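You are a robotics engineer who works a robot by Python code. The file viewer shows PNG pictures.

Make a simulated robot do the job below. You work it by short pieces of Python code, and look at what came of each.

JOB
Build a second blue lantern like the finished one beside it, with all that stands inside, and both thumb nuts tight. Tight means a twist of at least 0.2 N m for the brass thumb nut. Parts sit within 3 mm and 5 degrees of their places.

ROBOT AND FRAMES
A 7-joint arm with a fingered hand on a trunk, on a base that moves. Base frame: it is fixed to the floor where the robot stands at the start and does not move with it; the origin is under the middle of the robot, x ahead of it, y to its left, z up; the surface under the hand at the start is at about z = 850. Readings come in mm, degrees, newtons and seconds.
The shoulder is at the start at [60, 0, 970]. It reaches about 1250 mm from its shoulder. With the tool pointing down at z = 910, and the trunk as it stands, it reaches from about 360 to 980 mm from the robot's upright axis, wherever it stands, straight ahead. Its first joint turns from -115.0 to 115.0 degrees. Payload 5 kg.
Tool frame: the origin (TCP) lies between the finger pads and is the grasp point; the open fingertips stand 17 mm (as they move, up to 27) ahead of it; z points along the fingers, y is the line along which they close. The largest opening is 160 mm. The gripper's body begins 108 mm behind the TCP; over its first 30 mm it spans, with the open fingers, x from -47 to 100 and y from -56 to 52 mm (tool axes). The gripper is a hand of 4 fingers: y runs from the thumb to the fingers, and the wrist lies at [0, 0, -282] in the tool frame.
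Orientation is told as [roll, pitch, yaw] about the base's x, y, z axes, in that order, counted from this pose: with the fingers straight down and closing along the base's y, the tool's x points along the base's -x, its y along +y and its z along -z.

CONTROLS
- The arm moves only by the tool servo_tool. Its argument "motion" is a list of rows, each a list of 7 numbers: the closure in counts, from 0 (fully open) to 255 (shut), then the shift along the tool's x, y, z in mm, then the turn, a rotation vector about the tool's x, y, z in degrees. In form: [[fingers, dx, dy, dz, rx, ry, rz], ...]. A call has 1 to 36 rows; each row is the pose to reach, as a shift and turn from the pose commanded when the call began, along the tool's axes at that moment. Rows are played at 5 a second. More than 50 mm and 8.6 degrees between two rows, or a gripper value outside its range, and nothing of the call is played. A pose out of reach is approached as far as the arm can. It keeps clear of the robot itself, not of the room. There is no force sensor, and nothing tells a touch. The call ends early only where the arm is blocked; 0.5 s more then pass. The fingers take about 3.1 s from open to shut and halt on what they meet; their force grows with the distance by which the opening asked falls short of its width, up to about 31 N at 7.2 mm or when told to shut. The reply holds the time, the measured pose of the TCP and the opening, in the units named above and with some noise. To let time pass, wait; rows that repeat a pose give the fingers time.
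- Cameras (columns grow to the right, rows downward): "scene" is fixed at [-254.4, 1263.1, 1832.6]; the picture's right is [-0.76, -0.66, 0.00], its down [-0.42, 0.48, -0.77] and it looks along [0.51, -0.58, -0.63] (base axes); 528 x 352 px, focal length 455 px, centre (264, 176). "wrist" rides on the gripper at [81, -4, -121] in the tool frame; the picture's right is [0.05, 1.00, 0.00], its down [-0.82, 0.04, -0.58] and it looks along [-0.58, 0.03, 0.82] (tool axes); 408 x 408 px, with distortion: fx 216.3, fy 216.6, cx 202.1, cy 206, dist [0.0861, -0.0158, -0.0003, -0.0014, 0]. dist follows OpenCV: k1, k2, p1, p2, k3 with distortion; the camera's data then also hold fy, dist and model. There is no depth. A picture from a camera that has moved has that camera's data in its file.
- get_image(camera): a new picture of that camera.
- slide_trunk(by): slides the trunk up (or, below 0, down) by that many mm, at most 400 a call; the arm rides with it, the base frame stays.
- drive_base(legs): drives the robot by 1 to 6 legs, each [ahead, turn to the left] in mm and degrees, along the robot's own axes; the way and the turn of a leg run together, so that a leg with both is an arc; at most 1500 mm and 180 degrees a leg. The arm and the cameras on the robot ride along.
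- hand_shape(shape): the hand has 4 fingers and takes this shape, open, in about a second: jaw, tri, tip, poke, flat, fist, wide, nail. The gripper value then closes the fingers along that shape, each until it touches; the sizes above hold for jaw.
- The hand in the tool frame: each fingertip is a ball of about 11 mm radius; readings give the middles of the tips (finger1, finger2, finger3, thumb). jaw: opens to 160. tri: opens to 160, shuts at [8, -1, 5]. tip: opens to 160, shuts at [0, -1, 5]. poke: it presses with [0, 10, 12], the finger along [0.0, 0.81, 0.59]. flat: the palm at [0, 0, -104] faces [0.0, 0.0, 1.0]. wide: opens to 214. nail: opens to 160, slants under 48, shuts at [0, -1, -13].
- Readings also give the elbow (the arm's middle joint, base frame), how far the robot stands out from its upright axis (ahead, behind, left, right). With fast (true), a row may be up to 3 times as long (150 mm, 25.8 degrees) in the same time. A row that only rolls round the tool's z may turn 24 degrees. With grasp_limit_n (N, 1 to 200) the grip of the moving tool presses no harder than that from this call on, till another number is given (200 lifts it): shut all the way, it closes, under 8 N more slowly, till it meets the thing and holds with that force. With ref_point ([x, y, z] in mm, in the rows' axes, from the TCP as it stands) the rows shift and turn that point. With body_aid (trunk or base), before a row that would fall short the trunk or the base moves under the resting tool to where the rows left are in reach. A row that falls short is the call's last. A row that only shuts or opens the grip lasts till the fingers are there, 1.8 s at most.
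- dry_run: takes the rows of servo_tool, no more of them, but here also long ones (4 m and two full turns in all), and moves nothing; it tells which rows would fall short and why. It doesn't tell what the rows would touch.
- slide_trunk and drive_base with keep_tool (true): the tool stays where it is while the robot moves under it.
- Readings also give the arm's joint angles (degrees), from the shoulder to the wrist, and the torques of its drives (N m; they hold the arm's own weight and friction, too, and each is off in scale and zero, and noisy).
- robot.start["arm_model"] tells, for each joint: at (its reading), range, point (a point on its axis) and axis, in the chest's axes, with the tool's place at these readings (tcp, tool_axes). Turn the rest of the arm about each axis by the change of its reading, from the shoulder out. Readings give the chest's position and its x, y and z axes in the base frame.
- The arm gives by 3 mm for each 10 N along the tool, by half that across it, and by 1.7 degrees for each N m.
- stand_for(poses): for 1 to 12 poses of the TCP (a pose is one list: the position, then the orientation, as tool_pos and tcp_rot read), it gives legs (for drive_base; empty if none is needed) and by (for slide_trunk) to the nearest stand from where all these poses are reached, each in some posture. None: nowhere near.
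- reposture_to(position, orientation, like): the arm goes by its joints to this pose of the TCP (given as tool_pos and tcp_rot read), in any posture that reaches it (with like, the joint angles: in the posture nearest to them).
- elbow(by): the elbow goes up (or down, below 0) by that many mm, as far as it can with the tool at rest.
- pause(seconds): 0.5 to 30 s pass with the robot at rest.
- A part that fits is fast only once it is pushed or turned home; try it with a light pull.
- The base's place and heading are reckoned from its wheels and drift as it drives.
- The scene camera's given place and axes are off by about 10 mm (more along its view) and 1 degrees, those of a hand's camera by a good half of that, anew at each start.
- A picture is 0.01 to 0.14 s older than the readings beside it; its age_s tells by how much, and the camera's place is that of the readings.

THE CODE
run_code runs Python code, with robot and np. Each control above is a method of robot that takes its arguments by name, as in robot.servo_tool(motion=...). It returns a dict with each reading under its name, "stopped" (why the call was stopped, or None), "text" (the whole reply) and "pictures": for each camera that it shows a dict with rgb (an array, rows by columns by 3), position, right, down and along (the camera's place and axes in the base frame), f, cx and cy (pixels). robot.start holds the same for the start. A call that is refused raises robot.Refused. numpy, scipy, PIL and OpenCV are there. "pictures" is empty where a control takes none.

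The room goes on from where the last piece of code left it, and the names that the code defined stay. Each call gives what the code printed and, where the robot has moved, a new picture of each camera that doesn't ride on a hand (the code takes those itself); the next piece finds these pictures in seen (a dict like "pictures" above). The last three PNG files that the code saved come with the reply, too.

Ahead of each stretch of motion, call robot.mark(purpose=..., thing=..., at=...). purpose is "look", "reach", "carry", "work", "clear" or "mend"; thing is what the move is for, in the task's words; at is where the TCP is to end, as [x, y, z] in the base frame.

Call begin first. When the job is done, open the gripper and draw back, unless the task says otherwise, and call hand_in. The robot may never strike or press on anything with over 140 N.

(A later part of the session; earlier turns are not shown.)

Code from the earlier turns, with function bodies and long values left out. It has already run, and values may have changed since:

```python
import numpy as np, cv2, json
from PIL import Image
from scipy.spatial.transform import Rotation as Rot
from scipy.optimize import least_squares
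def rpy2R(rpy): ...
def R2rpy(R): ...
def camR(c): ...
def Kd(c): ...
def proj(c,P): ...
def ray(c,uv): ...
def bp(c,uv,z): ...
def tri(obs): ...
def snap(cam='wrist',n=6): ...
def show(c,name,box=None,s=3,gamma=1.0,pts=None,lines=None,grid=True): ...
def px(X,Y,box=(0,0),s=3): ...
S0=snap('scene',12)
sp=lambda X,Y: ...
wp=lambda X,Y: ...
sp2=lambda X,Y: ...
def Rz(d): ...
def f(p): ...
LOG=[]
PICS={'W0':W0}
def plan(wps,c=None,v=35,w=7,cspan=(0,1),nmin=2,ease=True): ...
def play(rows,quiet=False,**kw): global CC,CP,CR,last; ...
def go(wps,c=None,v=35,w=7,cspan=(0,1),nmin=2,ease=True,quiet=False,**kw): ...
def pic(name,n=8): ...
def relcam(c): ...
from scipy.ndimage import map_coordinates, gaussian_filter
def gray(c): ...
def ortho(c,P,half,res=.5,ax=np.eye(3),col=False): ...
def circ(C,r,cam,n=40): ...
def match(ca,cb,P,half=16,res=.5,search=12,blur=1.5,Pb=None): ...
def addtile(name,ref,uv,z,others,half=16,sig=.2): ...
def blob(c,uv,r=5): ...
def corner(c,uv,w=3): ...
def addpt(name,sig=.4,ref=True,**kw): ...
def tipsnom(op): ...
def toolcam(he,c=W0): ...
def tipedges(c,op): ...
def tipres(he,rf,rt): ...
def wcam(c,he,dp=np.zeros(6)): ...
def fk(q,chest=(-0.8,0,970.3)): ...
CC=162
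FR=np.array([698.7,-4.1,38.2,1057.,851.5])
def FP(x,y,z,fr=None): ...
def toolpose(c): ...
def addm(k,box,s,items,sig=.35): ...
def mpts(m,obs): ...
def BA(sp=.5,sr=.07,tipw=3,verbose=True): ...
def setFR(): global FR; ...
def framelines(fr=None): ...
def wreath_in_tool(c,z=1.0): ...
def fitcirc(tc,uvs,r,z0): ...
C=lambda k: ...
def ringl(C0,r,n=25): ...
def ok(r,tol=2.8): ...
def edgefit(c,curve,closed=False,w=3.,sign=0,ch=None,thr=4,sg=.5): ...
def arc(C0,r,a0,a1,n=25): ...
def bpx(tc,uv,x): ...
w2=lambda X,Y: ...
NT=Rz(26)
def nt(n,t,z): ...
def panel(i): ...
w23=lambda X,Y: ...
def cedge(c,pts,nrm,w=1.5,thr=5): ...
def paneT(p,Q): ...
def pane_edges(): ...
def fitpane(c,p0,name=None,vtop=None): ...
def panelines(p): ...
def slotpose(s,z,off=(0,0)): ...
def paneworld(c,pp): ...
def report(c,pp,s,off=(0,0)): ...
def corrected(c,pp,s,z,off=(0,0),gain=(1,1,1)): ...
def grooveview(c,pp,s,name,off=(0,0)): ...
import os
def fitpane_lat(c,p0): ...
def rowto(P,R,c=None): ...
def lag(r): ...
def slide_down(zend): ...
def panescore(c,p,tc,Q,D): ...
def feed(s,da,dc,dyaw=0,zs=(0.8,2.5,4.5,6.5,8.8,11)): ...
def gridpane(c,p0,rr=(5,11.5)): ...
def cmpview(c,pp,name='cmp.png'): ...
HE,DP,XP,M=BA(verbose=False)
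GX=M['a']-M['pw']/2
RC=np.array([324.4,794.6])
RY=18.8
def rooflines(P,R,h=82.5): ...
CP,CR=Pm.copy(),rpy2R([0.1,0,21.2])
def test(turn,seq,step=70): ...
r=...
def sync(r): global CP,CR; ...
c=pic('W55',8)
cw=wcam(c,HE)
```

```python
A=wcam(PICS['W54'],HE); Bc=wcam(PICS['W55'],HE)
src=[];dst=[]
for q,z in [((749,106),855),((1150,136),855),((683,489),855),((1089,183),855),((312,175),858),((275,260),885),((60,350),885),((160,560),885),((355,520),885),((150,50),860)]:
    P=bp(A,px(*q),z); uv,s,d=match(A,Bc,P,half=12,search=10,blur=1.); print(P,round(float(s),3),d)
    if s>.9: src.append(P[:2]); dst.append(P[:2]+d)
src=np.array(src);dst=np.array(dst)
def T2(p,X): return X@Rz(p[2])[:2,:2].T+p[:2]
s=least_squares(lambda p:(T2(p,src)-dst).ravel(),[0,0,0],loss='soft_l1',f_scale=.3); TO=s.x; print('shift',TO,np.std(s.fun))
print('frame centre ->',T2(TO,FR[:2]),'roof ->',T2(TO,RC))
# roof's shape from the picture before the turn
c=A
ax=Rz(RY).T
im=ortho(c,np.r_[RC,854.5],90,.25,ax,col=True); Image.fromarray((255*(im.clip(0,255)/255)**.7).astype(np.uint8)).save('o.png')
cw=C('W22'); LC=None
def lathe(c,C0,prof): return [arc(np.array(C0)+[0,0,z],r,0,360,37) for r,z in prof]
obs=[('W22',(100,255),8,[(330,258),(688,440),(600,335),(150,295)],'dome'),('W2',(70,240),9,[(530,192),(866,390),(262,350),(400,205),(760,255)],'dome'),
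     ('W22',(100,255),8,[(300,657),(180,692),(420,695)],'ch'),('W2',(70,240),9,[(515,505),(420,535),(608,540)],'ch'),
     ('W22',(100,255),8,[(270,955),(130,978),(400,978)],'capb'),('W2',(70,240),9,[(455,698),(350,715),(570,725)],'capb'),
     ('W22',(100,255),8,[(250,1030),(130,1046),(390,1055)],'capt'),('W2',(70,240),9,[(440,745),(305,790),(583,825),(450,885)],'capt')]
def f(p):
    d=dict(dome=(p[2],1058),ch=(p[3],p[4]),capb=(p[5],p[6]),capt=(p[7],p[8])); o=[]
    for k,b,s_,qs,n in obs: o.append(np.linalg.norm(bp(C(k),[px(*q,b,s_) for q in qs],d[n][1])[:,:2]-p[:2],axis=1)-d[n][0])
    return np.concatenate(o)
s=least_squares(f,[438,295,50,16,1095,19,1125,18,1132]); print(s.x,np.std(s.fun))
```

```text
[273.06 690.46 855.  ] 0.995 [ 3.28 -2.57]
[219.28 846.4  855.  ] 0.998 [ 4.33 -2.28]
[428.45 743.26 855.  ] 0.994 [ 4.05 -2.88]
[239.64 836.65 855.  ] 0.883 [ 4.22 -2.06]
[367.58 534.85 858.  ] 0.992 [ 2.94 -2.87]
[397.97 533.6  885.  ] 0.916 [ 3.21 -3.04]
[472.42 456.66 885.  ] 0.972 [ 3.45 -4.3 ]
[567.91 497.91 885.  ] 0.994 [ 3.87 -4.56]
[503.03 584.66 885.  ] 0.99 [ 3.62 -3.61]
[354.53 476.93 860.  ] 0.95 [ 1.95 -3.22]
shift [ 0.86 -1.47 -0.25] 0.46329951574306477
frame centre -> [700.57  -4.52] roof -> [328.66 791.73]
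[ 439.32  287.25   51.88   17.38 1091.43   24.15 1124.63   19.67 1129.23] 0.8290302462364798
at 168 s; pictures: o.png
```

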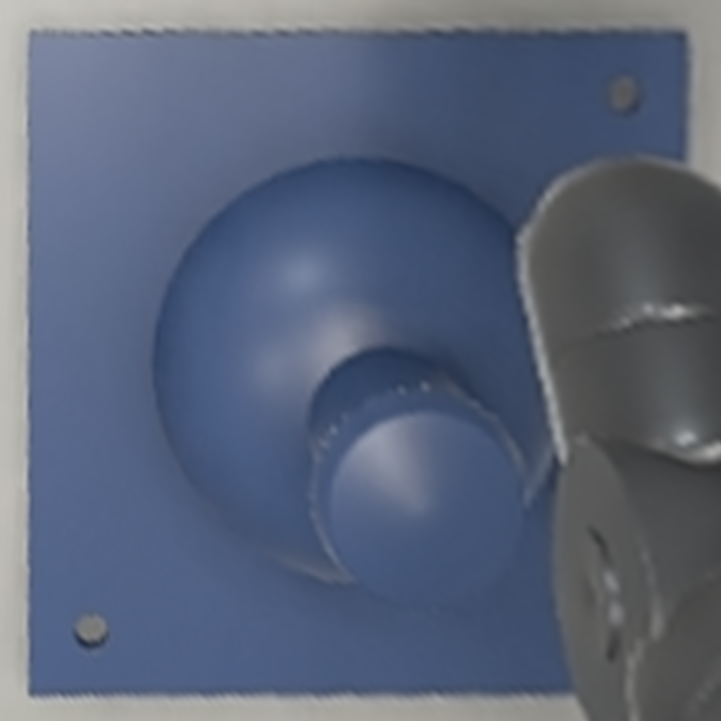

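```python
for k,c in PICS.items():
    if k!='W55': c['old']=True
_wcam=wcam
def T3(P): P=np.array(P,float); return P@Rz(TO[2]).T+[TO[0],TO[1],0]
def wcam(c,he,dp=np.zeros(6)):
    d=_wcam(c,he,dp)
    if c.get('old'):
        Z=Rz(TO[2]); d['position']=T3(d['position']); d['TP']=T3(d['TP']); d['TR']=Z@d['TR']
        for k in ('right','down','along'): d[k]=Z@d[k]
    return d
FR[:2]=T2(TO,FR[:2]); FR[2]+=TO[2]; M['cx'],M['cy'],M['yaw']=FR[:3]; RC=T2(TO,RC); RY+=TO[2]
def nt(n,t,z): return T3(NT@np.array([n,t,z]))
def tont(P): return ((np.array(P)-[TO[0],TO[1],0])@Rz(TO[2]))@NT
def rooflines(P,R,h=82.5):
    L=[np.array([[h,h,2.5],[h,-h,2.5],[-h,-h,2.5],[-h,h,2.5],[h,h,2.5]]),arc([GX,-GX,2.5],4.5,0,360),arc([-GX,GX,2.5],4.5,0,360),arc([0,0,2.5],51,0,360),arc([0,0,74],19.2,0,360)]
    return [x@R.T+P for x in L]
CP=np.array([380.1,672.9,1083.1]); CR=rpy2R([0.15,0.1,21.1]); CC=177
def safe(rows):
    t=robot.dry_run(motion=rows)['text'].split('\n')[0]; print(len(rows),t[:260]); return t.startswith('every row')
Rr=rpy2R([0,0,RY])
safe(plan([((RC[0],RC[1],990),Rr),((RC[0],RC[1],910),Rr),((RC[0],RC[1],1000),Rr),(nt(640,400,1200),(0,0,24)),(nt(640,50,1230),(0,0,31)),(FP(0,0,1160),(0,0,FR[2]))],v=48,ease=False))
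rows=plan([((RC[0]+8,RC[1]-18,1020),Rr),((RC[0],RC[1],970),Rr)],c=157,v=32)
if safe(rows):
    r=play(rows)
    c=pic('W56',8); cw=wcam(c,HE); print(cw['TP']); show(cw,'w.png',gamma=.7,lines=rooflines(np.r_[RC,852],Rz(RY)))
```

```text
28 every row is in reach
8 every row is in reach
t 169.9 cmd [328.66 791.73 970.  ] [-0.    0.   18.55] 157.0 | meas [330.1, 793.6, 970.4] [0.0, -0.2, 18.8] open 58.8  
  tips [[30.3, 40.4, 5.4], [0.2, 41.6, 6.6], [-30.0, 40.9, 6.2], [0.4, -43.3, 5.4]] 
  q [-27.0, 45.9, 40.8, 63.2, -28.6, 80.0, -22.4] tau [-1.97, -40.77, 9.25, -15.35, 0.09, 0.12, 0.12]
[329.63 792.56 970.24]
at 170 s; pictures: scene, w.png
```

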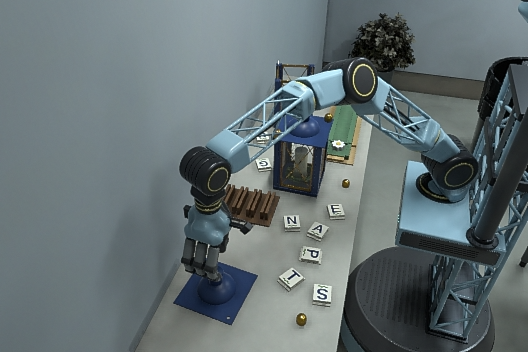

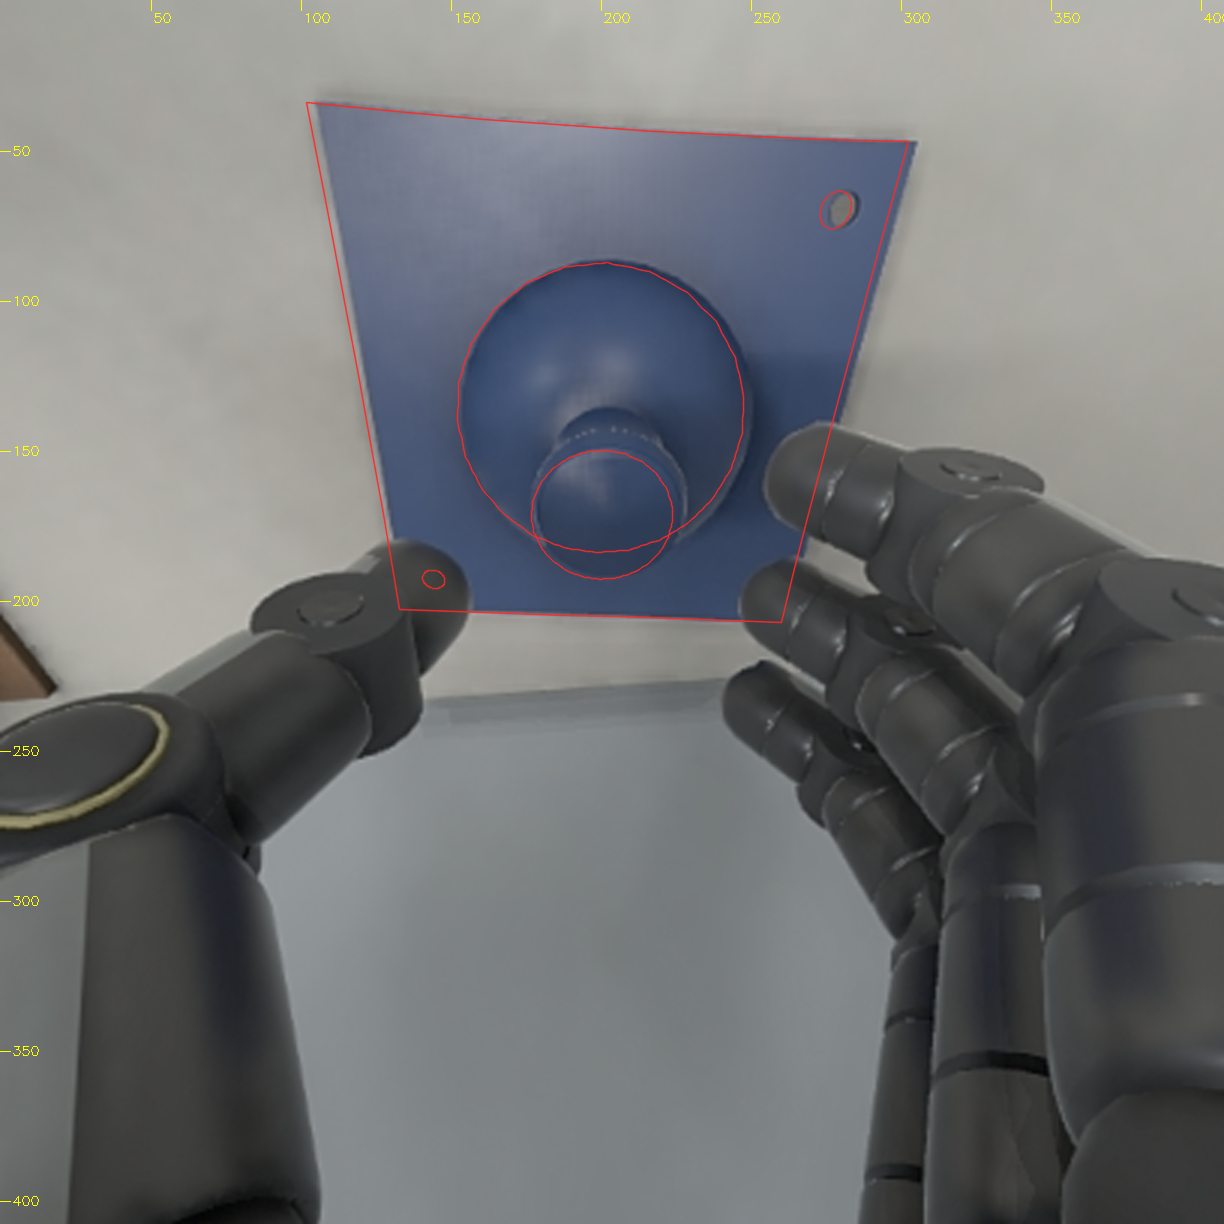

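```python
# roof model in tool-like axes: origin at the middle of the plate's top face, z down; holes at (+GX,+GX) and (-GX,-GX)
RH=82.5
def roof_edges(h=None,hole=True):
    h=RH if h is None else h
    L=lambda a,b,n:[(np.array(a,float)+(np.array(b)-a)*u,np.array(b,float)-a) for u in np.linspace(0,1,n)]
    E=L([h,-h+4,0],[h,h-4,0],24)+L([h-4,-h,0],[-h+4,-h,0],24)+L([h-4,h,0],[-h+4,h,0],24)+L([-h,-h+4,0],[-h,h-4,0],24)
    return E
def handmask(c):
    g=gaussian_filter(c['rgb'],(1,1,0)); m=((g[...,2]-g[...,0])<9)&(g.mean(2)<85)
    return cv2.dilate(m.astype(np.uint8),np.ones((7,7),np.uint8))>0
def fitroof(c,p0,free=(0,1,2,3,4,5),h=None,ws=(4,2,1.2),prior=None):
    tc=toolcam(HE,c); E=roof_edges(h); Q=np.array([e[0] for e in E]); D=np.array([e[1]/np.linalg.norm(e[1]) for e in E]); p=np.array(p0,float); free=list(free); hm=handmask(c)
    side=np.repeat(np.arange(4),24)
    for w in ws:
        a=proj(tc,paneT(p,Q)); t=proj(tc,paneT(p,Q+.2*D))-a; t/=np.linalg.norm(t,axis=1)[:,None]; n=np.c_[t[:,1],-t[:,0]]
        e,good=cedge(c,a,n,w,8); ai=np.clip(np.round(a).astype(int),0,407); good&=~hm[ai[:,1],ai[:,0]]&(a.min(1)>3)&(a.max(1)<404)
        good&=~((side==3)&(np.abs(Q[:,1])<ROOFHIDE))
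        def f(x):
            q=p.copy(); q[free]=x; r=((proj(tc,paneT(q,Q))-e)*n).sum(1)[good]/.25
            return r if prior is None else np.r_[r,(q-prior[0])/prior[1]]
        s=least_squares(f,p[free],loss='soft_l1'); p[free]=s.x
    sd=np.sqrt(np.diag(np.linalg.inv(s.jac.T@s.jac)))
    print('roof',p,'sd',sd,'n',[int(good[side==i].sum()) for i in range(4)],'rms px %.2f'%(.25*np.sqrt(np.mean(s.fun**2))))
    return p
def rl(p):
    h=RH; L=[np.array([[h,h,0],[h,-h,0],[-h,-h,0],[-h,h,0],[h,h,0]]),arc([GX,GX,0],4.5,0,360),arc([-GX,-GX,0],4.5,0,360),arc([0,0,0],51.5,0,360),arc([0,0,-71.5],19.2,0,360)]
    return [paneT(p,x) for x in L]
ROOFHIDE=0
c=PICS['W56']; cw=wcam(c,HE)
pr=fitroof(c,[1,1,115.5,0,0,0],free=(0,1,2,5)); print(cw['TP']+cw['TR']@pr[:3])
pr=fitroof(c,pr)
Pr=cw['TP']+cw['TR']@pr[:3]
off=np.array([1.0,1.2,0.2])   # reading minus command at the last stop
r=go([((Pr[0]-.5,Pr[1]-.6,911),Rr)],v=14)
c=pic('W57',8); cw=wcam(c,HE); print(cw['TP']); ROOFHIDE=45
pr=fitroof(c,[0,0,cw['TP'][2]-Pr[2],0,0,0],free=(0,1,2,5)); show(toolcam(HE,c),'w.png',gamma=.7,lines=rl(pr))
```

```text
roof [  1.97   1.54 115.36   0.     0.     0.32] sd [0.04 0.06 0.13 0.04] n [23, 19, 8, 13] rms px 0.21
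[327.55 793.67 854.88]
roof [  1.95   1.58 115.34   0.07   0.18   0.32] sd [0.04 0.21 0.13 0.41 0.12 0.04] n [23, 19, 8, 13] rms px 0.20
t 171.8 cmd [327.05 793.11 911.  ] [-0.    0.   18.55] 157.0 | meas [327.5, 792.4, 909.9] [0.1, -0.2, 18.8] open 58.8  
  tips [[30.3, 40.4, 5.4], [0.2, 41.6, 6.6], [-30.0, 40.9, 6.2], [0.4, -43.3, 5.4]] 
  q [-26.8, 47.5, 39.4, 67.9, -29.3, 73.9, -21.1] tau [-3.36, -41.03, 10.36, -15.47, 0.05, 0.18, 0.15]
[327.4  792.42 909.86]
roof [ 0.29  0.94 54.8   0.    0.    0.28] sd [0.03 0.05 0.09 0.03] n [20, 15, 7, 1] rms px 0.24
at 172 s; pictures: scene, w.png
```

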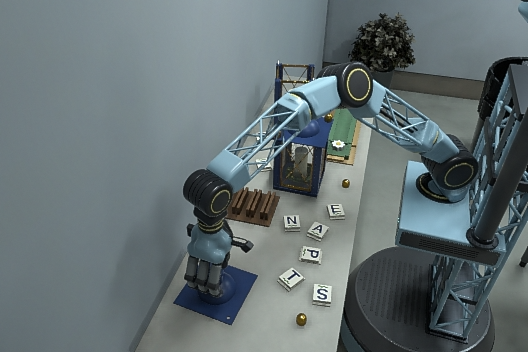

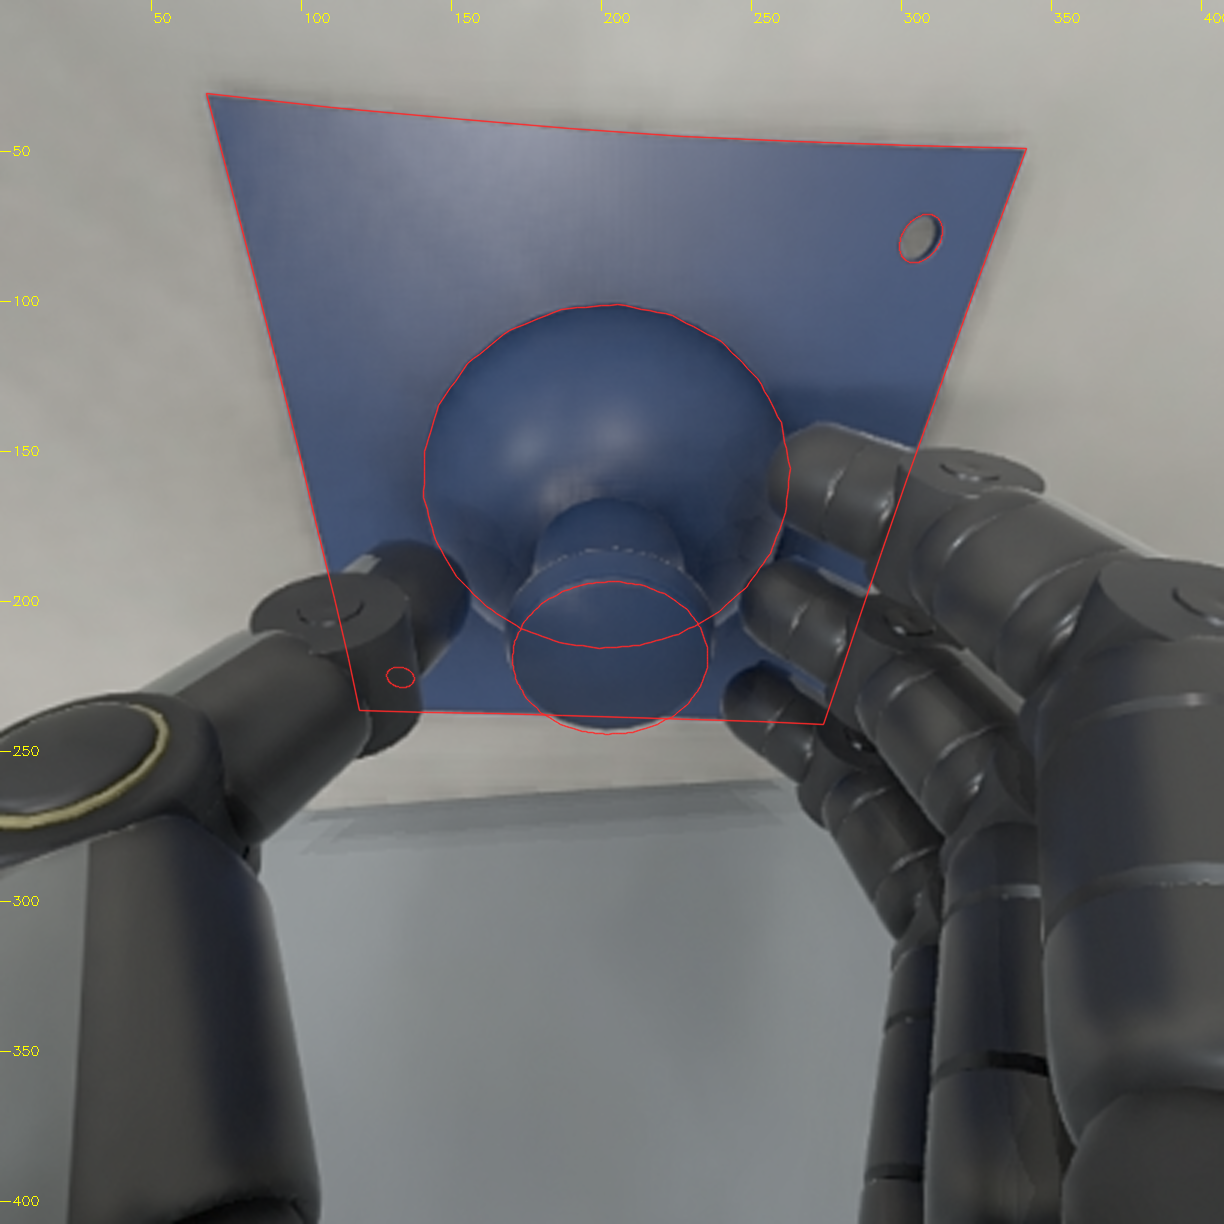

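```python
r=play([[215,0,0,0,0,0,0]],grasp_limit_n=30)
assert ok(r,3.5)
robot.mark(purpose='carry',thing='roof',at=FP(0,0,1113).tolist())
r=go([((CP[0],CP[1],960),CR)],v=12)
c=pic('W58',8); pr=fitroof(c,pr,ws=(6,3,1.5,1.1)); show(toolcam(HE,c),'w.png',gamma=.7,lines=rl(pr))
```

```text
t 173.4 cmd [327.05 793.11 911.  ] [-0.    0.   18.55] 215 | meas [328.0, 792.6, 909.6] [0.3, -0.3, 18.6] open 25.7  
  tips [[29.5, 17.3, 3.8], [-0.6, 29.9, 7.4], [-30.0, 17.1, 3.6], [-0.1, -24.7, 4.6]] 
  q [-26.6, 47.5, 39.5, 68.1, -29.2, 73.6, -21.1] tau [-2.66, -41.87, 10.74, -16.15, 0.11, 0.26, 0.15]
t 175.3 cmd [327.05 793.11 960.  ] [-0.    0.   18.55] 215.0 | meas [326.9, 792.6, 958.6] [0.1, -0.2, 18.8] open 26.4  
  tips [[29.5, 20.8, 5.3], [-0.2, 29.0, 8.0], [-30.5, 20.5, 5.5], [0.1, -25.5, 4.3]] 
  q [-26.6, 46.2, 41.3, 64.4, -29.2, 78.9, -21.6] tau [-2.49, -43.59, 10.36, -16.87, 0.09, 0.03, 0.18]
roof [ 0.46  3.82 54.61  5.03 -0.28  0.42] sd [0.07 4.38 2.39 6.33 0.23 0.09] n [24, 17, 9, 0] rms px 0.14
at 175 s; pictures: scene, w.png
```

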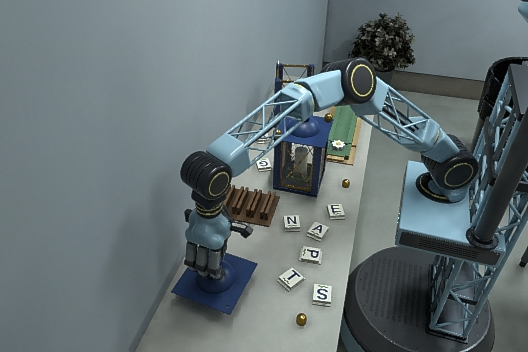

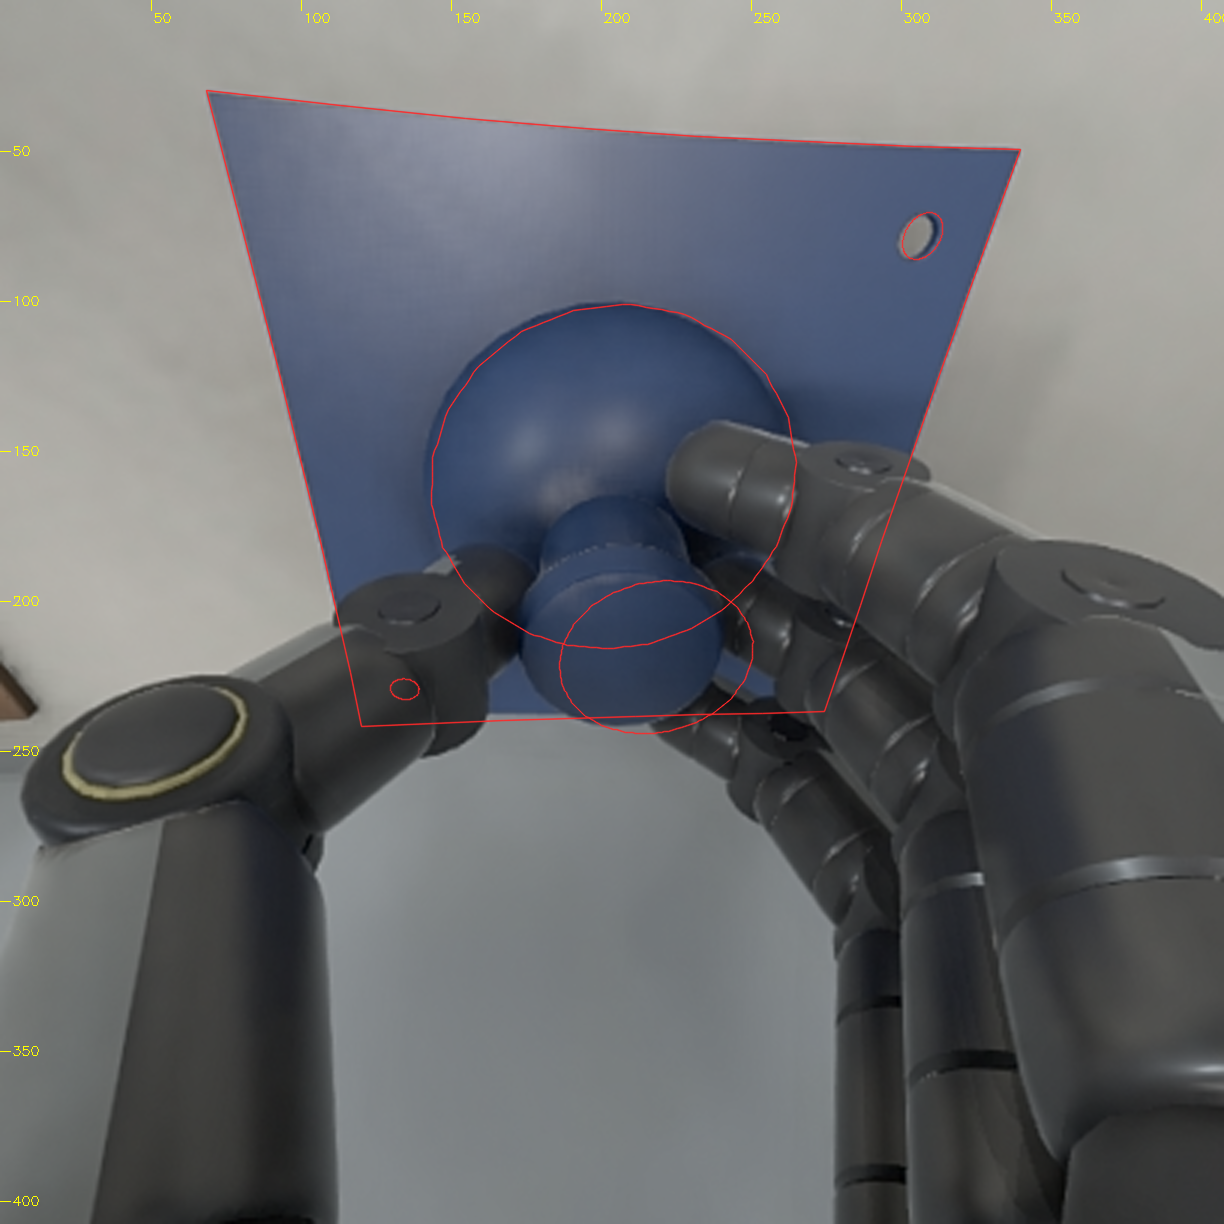

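```python
CIRC=dict(dome=[(0,0),51.7,0.,(-75,75),20],hole=[(GX,GX),4.5,0.,(60,200),8],capL=[(0,0),22.,-65.,(-105,-62),7],capR=[(0,0),22.,-65.,(62,105),7],captop=[(0,0),19.2,-71.,(150,210),7])
def circ_edges():
    E=[];lab=[]
    for k,(c0,r,z,(a0,a1),n) in CIRC.items():
        for t in np.radians(np.linspace(a0,a1,n)):
            E.append((np.array([c0[0]+r*np.cos(t),c0[1]+r*np.sin(t),z]),np.array([-np.sin(t),np.cos(t),0]))); lab.append(k)
    return E,np.array(lab)
def circres(c,p,w=2.):
    tc=toolcam(HE,c); E,lab=circ_edges(); Q=np.array([e[0] for e in E]); D=np.array([e[1] for e in E])
    a=proj(tc,paneT(p,Q)); t=proj(tc,paneT(p,Q+.2*D))-a; t/=np.linalg.norm(t,axis=1)[:,None]; n=np.c_[t[:,1],-t[:,0]]
    e,good=cedge(c,a,n,w,3); d=((e-a)*n).sum(1); d[~good]=np.nan
    for k in CIRC: print(k,np.round(d[lab==k],1))
ROOFHIDE=0; p56=fitroof(PICS['W56'],[2,1.5,115.3,0,0,.3],free=(0,1,2,5)); circres(PICS['W56'],p56)
ROOFHIDE=45; p57=fitroof(PICS['W57'],[.3,.9,54.8,0,0,.3],free=(0,1,2,5)); circres(PICS['W57'],p57)
ims=[]
for k in ('W57','W58'): show(PICS[k],'t.png',(155,155,255,255),8,.6); ims.append(np.array(Image.open('t.png')))
os.remove('t.png'); Image.fromarray(np.hstack(ims)).save('cmp.png')
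```

```text
roof [  1.97   1.54 115.36   0.     0.     0.32] sd [0.04 0.06 0.13 0.04] n [23, 19, 8, 13] rms px 0.21
dome [-0.5 -0.  -0.1 -0.4 -0.3 -0.3 -0.6 -0.5 -0.1 -0.6 -0.4 -0.5 -0.5 -0.4 -0.3 -0.3 -0.4 -0.4  0.1  0.1]
hole [-1.6 -1.7 -1.4 -1.4 -1.3 -1.1 -1.  -0.6]
capL [-1.4 -1.9  nan -0.1  0.3 -0.3 -0.1]
capR [ 0.2 -0.2 -0.4 -0.5 -0.2 -1.7 -1. ]
captop [ 0.3  0.1 -0.3 -0.3 -0.   0.1  0.2]
roof [ 0.28  0.94 54.81  0.    0.    0.28] sd [0.03 0.05 0.09 0.03] n [20, 15, 7, 1] rms px 0.24
dome [-0.4 -0.  -0.2 -0.4 -0.1 -0.3 -0.4 -0.3 -0.1 -0.3 -0.4 -0.4 -0.3 -0.5 -0.3 -0.4 -0.5  nan  nan  0.2]
hole [-0.3 -0.4 -0.7 -0.6  nan -1.7 -1.6 -1. ]
capL [-1.8  nan  nan -1.  -0.8 -1.   0.1]
capR [-0.8 -0.6 -1.   nan -1.9 -1.1 -0.5]
captop [-0.8 -1.2 -1.1 -1.  -1.  -0.9 -0.8]
at 175 s; pictures: cmp.png
```

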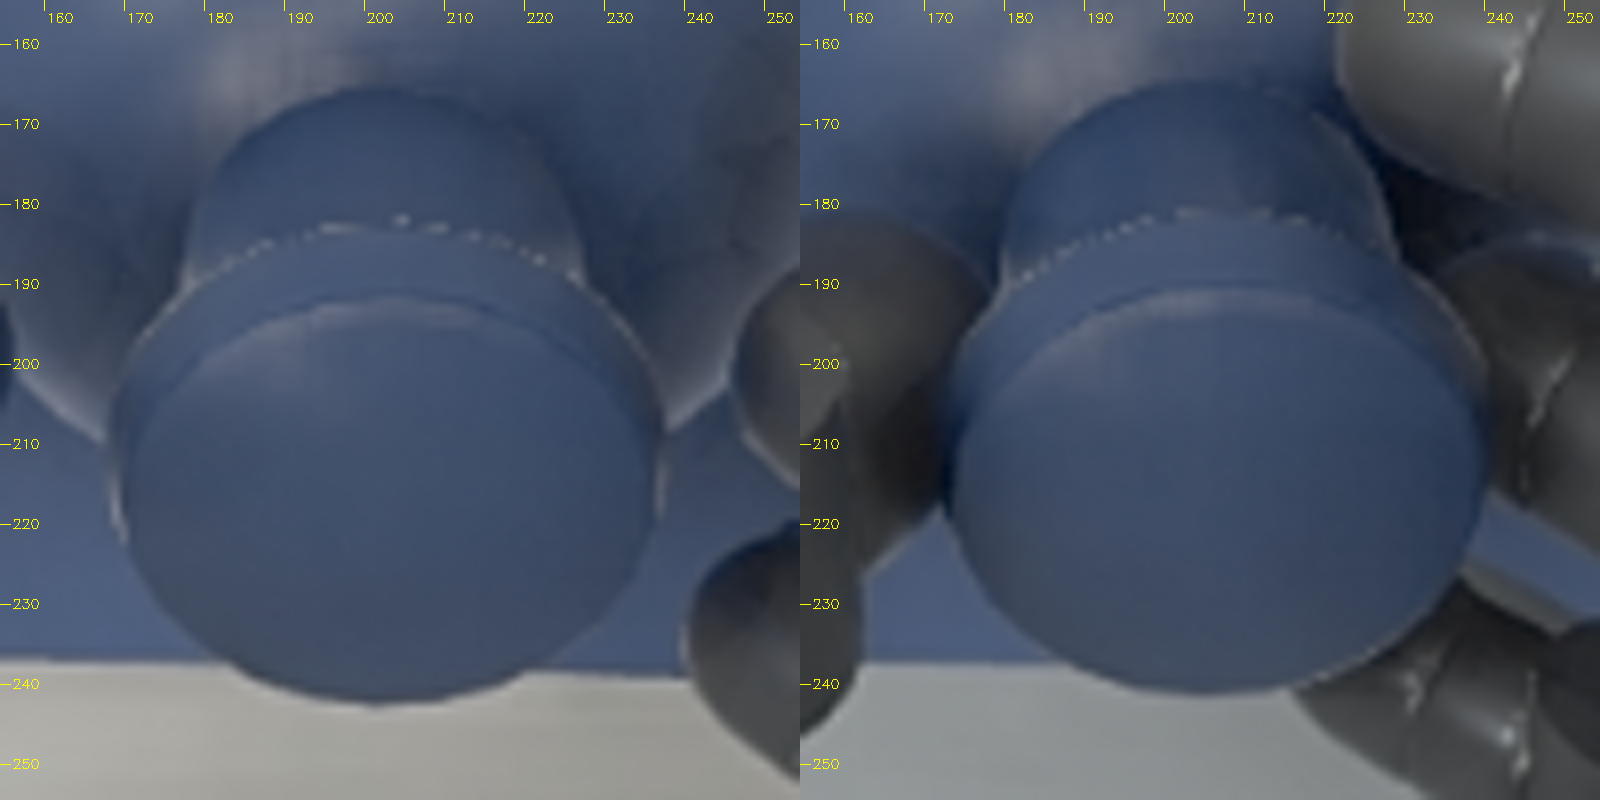

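```python
def mk_roofmodel():
    c=PICS['W57']; tc=toolcam(HE,c); p=p57
    L=lambda a,b,n:[(np.array(a,float)+(np.array(b)-a)*u,np.array(b,float)-a) for u in np.linspace(0,1,n)]
    A_=lambda r,z,a0,a1,n:[(np.array([r*np.cos(t),r*np.sin(t),z]),np.array([-np.sin(t),np.cos(t),0])) for t in np.radians(np.linspace(a0,a1,n))]
    h=RH
    E=L([h,-h+4,0],[h,h-4,0],24)+L([h-4,-h,0],[-30,-h,0],16)+L([h-4,h,0],[15,h,0],12)+L([-h,-38,0],[-h,-24,0],5)+A_(51.4,0,-85,55,20)+A_(18.7,-71,140,235,12)+A_(19.2,-71,-40,40,6)
    Q=np.array([e[0] for e in E]); D=np.array([e[1]/np.linalg.norm(e[1]) for e in E])
    a=proj(tc,paneT(p,Q)); t=proj(tc,paneT(p,Q+.2*D))-a; t/=np.linalg.norm(t,axis=1)[:,None]; n=np.c_[t[:,1],-t[:,0]]
    e,good=cedge(c,a,n,1.5,2.5); d=((e-a)*n).sum(1); print(np.round(d,1),good.sum())
    d[~good]=0; d[:57]=0; d[-6:]=np.median(d[-6:])
    Rp=Rot.from_rotvec(p[3:],degrees=True).as_matrix()
    Q2=np.array([(bp(tc,ai+di*ni,p[2]+q[2])-p[:3])@Rp for ai,di,ni,q in zip(a,d,n,Q)])
    return Q2,D
RQ,RD=mk_roofmodel()
def fitroof2(c,p0,ws=(3,1.8,1.2)):
    tc=toolcam(HE,c); p=np.array(p0,float)
    for w in ws:
        a=proj(tc,paneT(p,RQ)); t=proj(tc,paneT(p,RQ+.2*RD))-a; t/=np.linalg.norm(t,axis=1)[:,None]; n=np.c_[t[:,1],-t[:,0]]
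        e,good=cedge(c,a,n,w,2.5)
        s=least_squares(lambda q:((proj(tc,paneT(q,RQ))-e)*n).sum(1)[good]/.25,p,loss='cauchy'); p=s.x
    print('roof',p,'sd',np.sqrt(np.diag(np.linalg.inv(s.jac.T@s.jac))),good.sum(),'/',len(good),'med px %.2f'%(.25*np.median(np.abs(s.fun))))
    return p
pr=fitroof2(PICS['W58'],[.5,1.2,54.8,1.4,-.2,.4]); show(toolcam(HE,PICS['W58']),'w0.png',(60,20,350,260),4,gamma=.7,lines=rl(pr))
def roofpose(pr,z,off=(0,0),dyaw=0):
    """tool pose that holds the roof level over the frame, its plate's top at z"""
    Rs=rpy2R([0,0,FR[2]+dyaw]); Ps=np.r_[FR[:2],z]+Rs@np.array([off[0],off[1],0])
    R=Rs@Rot.from_rotvec(pr[3:],degrees=True).as_matrix().T; return Ps-R@pr[:3],R
P1,R1=roofpose(pr,1150); print(P1,R2rpy(R1))
rows=plan([(nt(636,560,1080),(0.4,0,20)),(nt(634,400,1205),(1,0,24)),(nt(634,50,1235),(1.3,0,31)),(P1,R1)],v=34)
if safe(rows):
    r=play(rows)
    c=pic('W59',10); pr=fitroof2(c,pr); cw=wcam(c,HE); print(cw['TP'])
    show(cw,'w.png',gamma=.7,lines=framelines()+[x@cw['TR'].T+cw['TP'] for x in rl(pr)],pts=[T3(XP[k]) for k in ('I','R','G','roofc')])
```

```text
[ 0.   0.3 -0.   0.   0.2  0.4  0.1 -0.7 -0.8 -0.9 -0.9 -0.1  0.   0.2 -0.1  0.3  0.1  0.3 -0.1  0.2 -0.4 -0.1  0.   0.2 -0.  -0.   0.  -0.2 -0.1  0.  -0.
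 -0.1  0.  -0.1 -0.1 -0.  -0.1  0.1  0.1  1.4  0.   0.  -0.1 -0.2  0.  -0.2  0.   0.   0.  -0.  -0.4 -1.5 -0.1  0.   0.1  0.2  0.3 -0.   0.3  0.3  0.1  0.3
  0.1 -0.   0.3  0.   0.2  0.4  0.3  0.   0.1 -0.1  0.   0.2 -0.1 -0.  -0.1 -0.2 -0.1 -0.4 -0.3 -0.6 -0.6 -0.3 -0.3 -0.2 -0.3  1.5 -0.1  0.8  0.6  0.5  0.7
  0.6  0.6] 92
roof [ 0.49  1.41 55.59  1.52 -0.21  0.45] sd [0.03 0.05 0.09 0.08 0.07 0.04] 94 / 95 med px 0.10
[ 702.89   -6.38 1205.53] [ 1.53  0.2  38.01]
33 every row is in reach
t 182.5 cmd [ 702.89   -6.38 1205.53] [ 1.52  0.2  38.01] 215.0 | meas [703.3, -5.8, 1205.6] [1.5, 0.1, 37.8] open 26.9  
  tips [[29.5, 20.8, 5.3], [0.5, 28.1, 6.8], [-30.5, 20.5, 5.5], [-0.5, -26.9, 4.7]] 
  q [27.5, 18.0, 1.9, 70.5, 0.5, 92.6, -130.5] tau [-1.7, -30.3, 1.84, -18.62, 0.06, 0.24, 0.21]
roof [ 0.03 -1.13 57.3   3.36  0.03  1.77] sd [0.03 0.05 0.1  0.07 0.08 0.04] 94 / 95 med px 0.14
[ 703.27   -6.81 1205.54]
at 182 s; pictures: scene, w0.png, w.png
```

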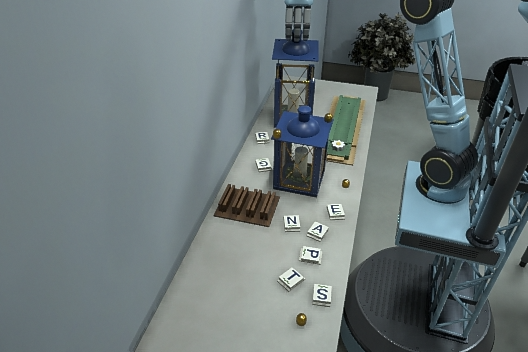

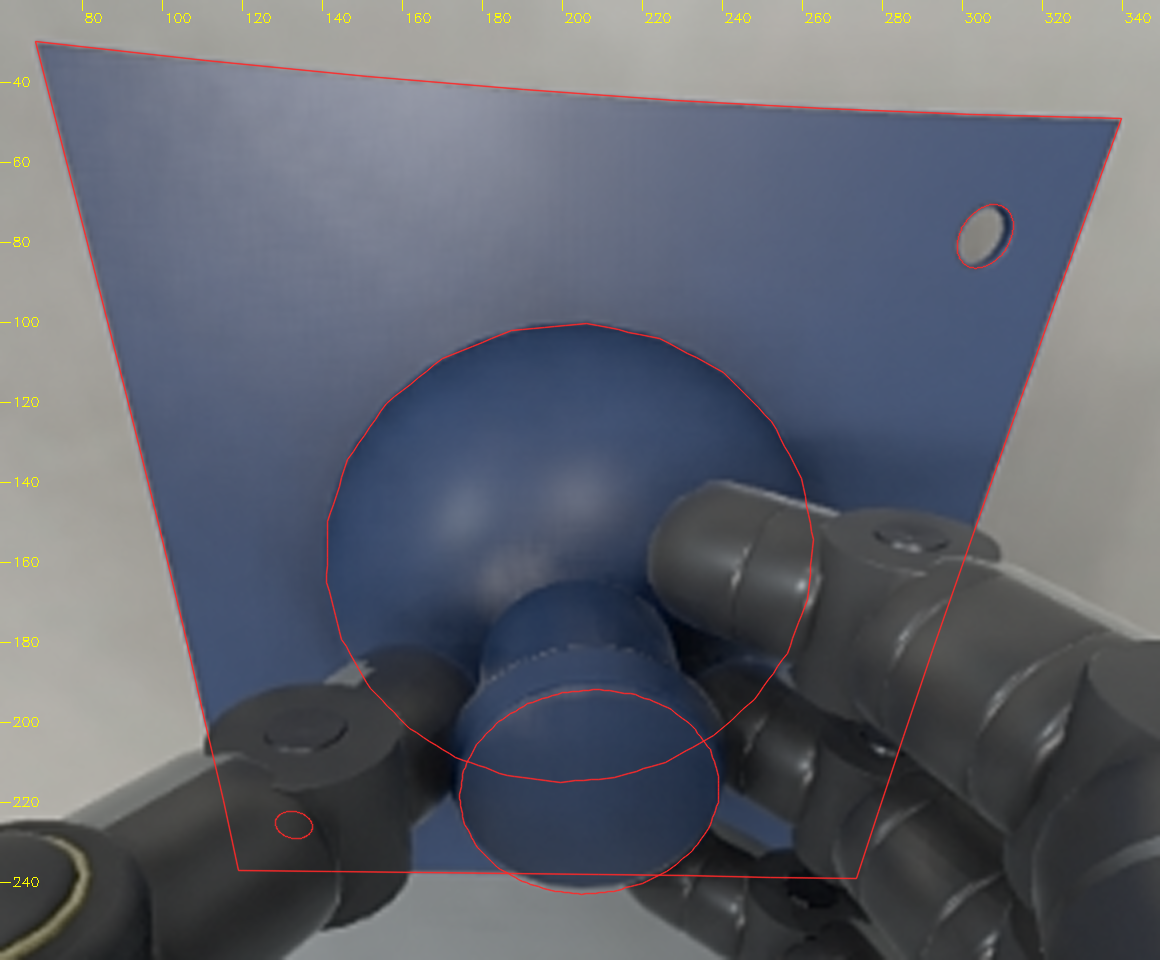

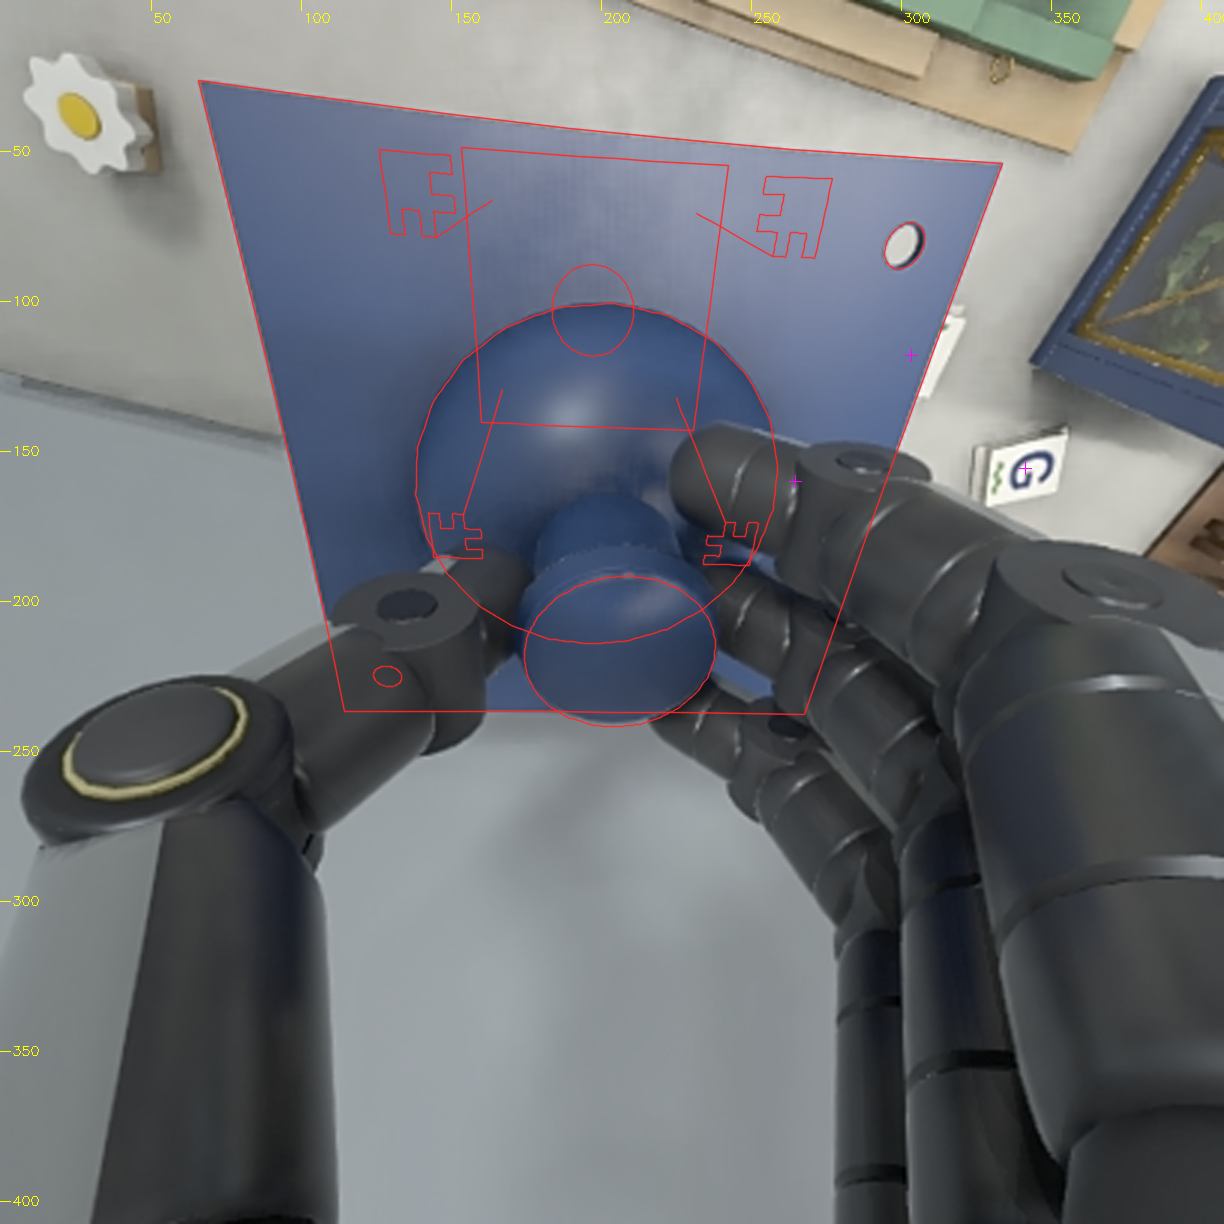

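```python
C=lambda k:wcam(PICS[k],HE,DP.get(k,np.zeros(6)))
def yblob(c,uv,r): 
    x,y=int(round(uv[0])),int(round(uv[1])); im=c['rgb'][y-r:y+r+1,max(0,x-r):x+r+1]
    m=np.clip(im[...,0]-im[...,2]-40,0,50); Y,X=np.mgrid[y-r:y+r+1,max(0,x-r):x+r+1]
    return np.array([(m*X).sum(),(m*Y).sum()])/m.sum()
LM={}
LM['daisy']=tri([(C(k),yblob(PICS[k],px(*q),9)) for k,q in [('W42',(204,127)),('W21',(489,733)),('W31',(571,740))]])
LM['wood']=tri([(C(k),corner(PICS[k],px(*q))) for k,q in [('W42',(1060,148)),('W53',(962,140)),('W52',(1048,143)),('W1',(471,199))]])
LM['lant']=tri([(C(k),corner(PICS[k],px(*q))) for k,q in [('W42',(1025,333)),('W53',(934,385)),('W52',(999,424)),('W0',(868,128))]])
for k,v in LM.items(): print(k,v)
LMP={k:v[0] for k,v in LM.items()}
LMP['G']=T3(XP['G']); LMP['I']=T3(XP['I'])
c42=C('W42')
LMP['wood2']=bp(c42,px(937,83),866); LMP['ring']=bp(c42,px(1003,77),863); LMP['green']=bp(c42,px(1078,84),875)
def localize(c,names,refs=('W42','W49','W53'),sxy=2.5,half=13):
    cw=wcam(c,HE); P=[];U=[]
    for n in names:
        for k in refs:
            cr=C(k); q=proj(cr,LMP[n])[0]; q2=proj(cw,LMP[n])[0]
            if min(q.min(),q2.min())<13 or max(q.max(),q2.max())>395: continue
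            uv,s,d=match(cr,cw,LMP[n],half=half,search=7,blur=1.2)
            if s>.95: P.append(LMP[n]);U.append(uv); print(n,k,round(float(s),3),d,end=' | ')
    P=np.array(P);U=np.array(U)
    f=lambda d:np.r_[((proj(wcam(c,HE,d),P)-U)/.4).ravel(),d/[sxy,sxy,.6,.06,.06,.15]]
    s=least_squares(f,np.zeros(6),loss='soft_l1'); print('\ncorrection',s.x,'sd',np.sqrt(np.diag(np.linalg.inv(s.jac.T@s.jac))),'rms px',.4*np.sqrt(np.mean(s.fun[:-6]**2)))
    return s.x
print([k for k in ('W42','W49','W53') if k in DP])
d59=localize(PICS['W59'],['daisy','wood','lant','G','wood2','ring'])
```

```text
daisy (array([ 800.58, -251.57,  887.29]), [array([0. , 0.2]), array([-0. ,  0.1]), array([-0.1, -0.1])])
wood (array([469.56, 158.78, 855.31]), [array([-0.7, -0.3]), array([-0.2,  0.4]), array([1.2, 0.5]), array([-0.2, -0.2])])
lant (array([539.08, 250.55, 852.76]), [array([-0.4, -0.2]), array([0.7, 0.9]), array([-0.2, -0.5]), array([-0.2, -0.2])])
['W42', 'W49', 'W53']
daisy W42 0.989 [-0.78  1.27] | wood W42 0.992 [-0.91  0.69] | wood W49 0.974 [-1.13  0.8 ] | wood W53 0.986 [-1.49  1.94] | lant W42 0.989 [-1.66  0.74] | lant W49 0.989 [-1.49  2.02] | lant W53 0.993 [-1.63  1.03] | G W42 0.988 [-1.33  1.14] | wood2 W42 0.959 [-0.63 -0.09] | wood2 W49 0.952 [-1.1   1.06] | ring W42 0.987 [-1.5   1.45] | ring W49 0.976 [-1.37  1.17] | 
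correction [ 1.05 -1.15 -0.1  -0.01 -0.01 -0.05] sd [0.48 0.49 0.41 0.06 0.06 0.05] rms px 0.23114358112844685
at 182 s; pictures: none, as the robot has not moved
```

```python
def roofreport(c,pr,d):
    cw=wcam(c,HE,d); Rw=cw['TR']@Rot.from_rotvec(pr[3:],degrees=True).as_matrix(); Pw=cw['TP']+cw['TR']@pr[:3]
    Rs=rpy2R([0,0,FR[2]]); rv=Rot.from_matrix(Rs.T@Rw).as_rotvec(degrees=True)
    hs=[Pw+Rw@np.array([s*GX,s*GX,0]) for s in (1,-1)]; ss=[FP(-GX,GX,M['zs']),FP(GX,-GX,M['zs'])]
    print('rot err',rv,'hole-stud near',Rs.T@(hs[0]-ss[0]),'far',Rs.T@(hs[1]-ss[1]))
    return Pw,Rw,cw
def rooftarget(c,pr,d,z,pred=np.zeros(6)):
    cw=wcam(c,HE,d); P1,R1=roofpose(pr+pred,z)
    return CP+(P1-cw['TP']),R1@cw['TR'].T@CR
c=PICS['W59']; roofreport(c,pr,d59)
P1,R1=rooftarget(c,pr,d59,1078.5,np.array([0,-.4,.3,.4,0,.15])); print(P1-CP,R2rpy(R1))
rows=plan([(P1+[0,0,25],R1),(P1,R1)],v=14,w=1.2)
if safe(rows):
    r=play(rows)
    c=pic('W60',10); pr=fitroof2(c,pr); d60=localize(c,['daisy','wood','lant','G','wood2','ring'],refs=('W42','W49','W53','W46'))
    Pw,Rw,cw=roofreport(c,pr,d60)
    show(cw,'w.png',(270,55,330,110),16,gamma=.7,lines=[x@cw['TR'].T+cw['TP'] for x in rl(pr)]+[arc(FP(-GX,GX,M['zs']),2.2,0,360)])
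```

```text
rot err [1.85 0.16 1.53] hole-stud near [ -2.53  -2.9  -73.89] far [  1.08  -6.36 -77.89]
[ -2.37   1.67 -69.37] [ 3.77 -0.01 39.7 ]
8 every row is in reach
t 184.4 cmd [ 700.53   -4.71 1136.16] [ 3.77 -0.01 39.7 ] 215.0 | meas [700.2, -4.8, 1134.1] [3.9, 0.0, 39.8] open 26.9  
  tips [[29.5, 20.8, 5.3], [0.5, 28.1, 6.8], [-30.5, 20.5, 5.5], [-0.5, -26.9, 4.7]] 
  q [28.6, 18.1, 2.4, 79.2, 2.1, 85.3, -133.2] tau [-2.38, -30.57, 2.3, -19.3, 0.28, 0.37, 0.11]
roof [-0.12 -1.23 57.36  3.48 -0.09  1.84] sd [0.03 0.05 0.1  0.07 0.07 0.04] 92 / 95 med px 0.09
wood W42 0.988 [-1.55  0.49] | wood W49 0.973 [-1.53  0.61] | wood W53 0.99 [-1.91  1.66] | lant W42 0.988 [-1.77  0.98] | lant W49 0.99 [-1.45  2.33] | lant W53 0.997 [-1.99  1.08] | lant W46 0.997 [-1.02  0.89] | G W42 0.956 [-2.11  1.47] | G W49 0.961 [-2.19  2.83] | wood2 W42 0.951 [-1.53  1.25] | wood2 W46 0.955 [-1.43  0.64] | ring W42 0.987 [-1.5   0.02] | ring W49 0.964 [-1.54 -0.15] | 
correction [ 1.14 -0.75 -0.4  -0.03 -0.   -0.1 ] sd [0.55 0.63 0.64 0.07 0.06 0.1 ] rms px 0.28700867914007494
rot err [-0.39 -0.02 -0.33] hole-stud near [ 0.43  0.2  -5.27] far [-0.33  0.97 -4.41]
at 184 s; pictures: scene, w.png
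```

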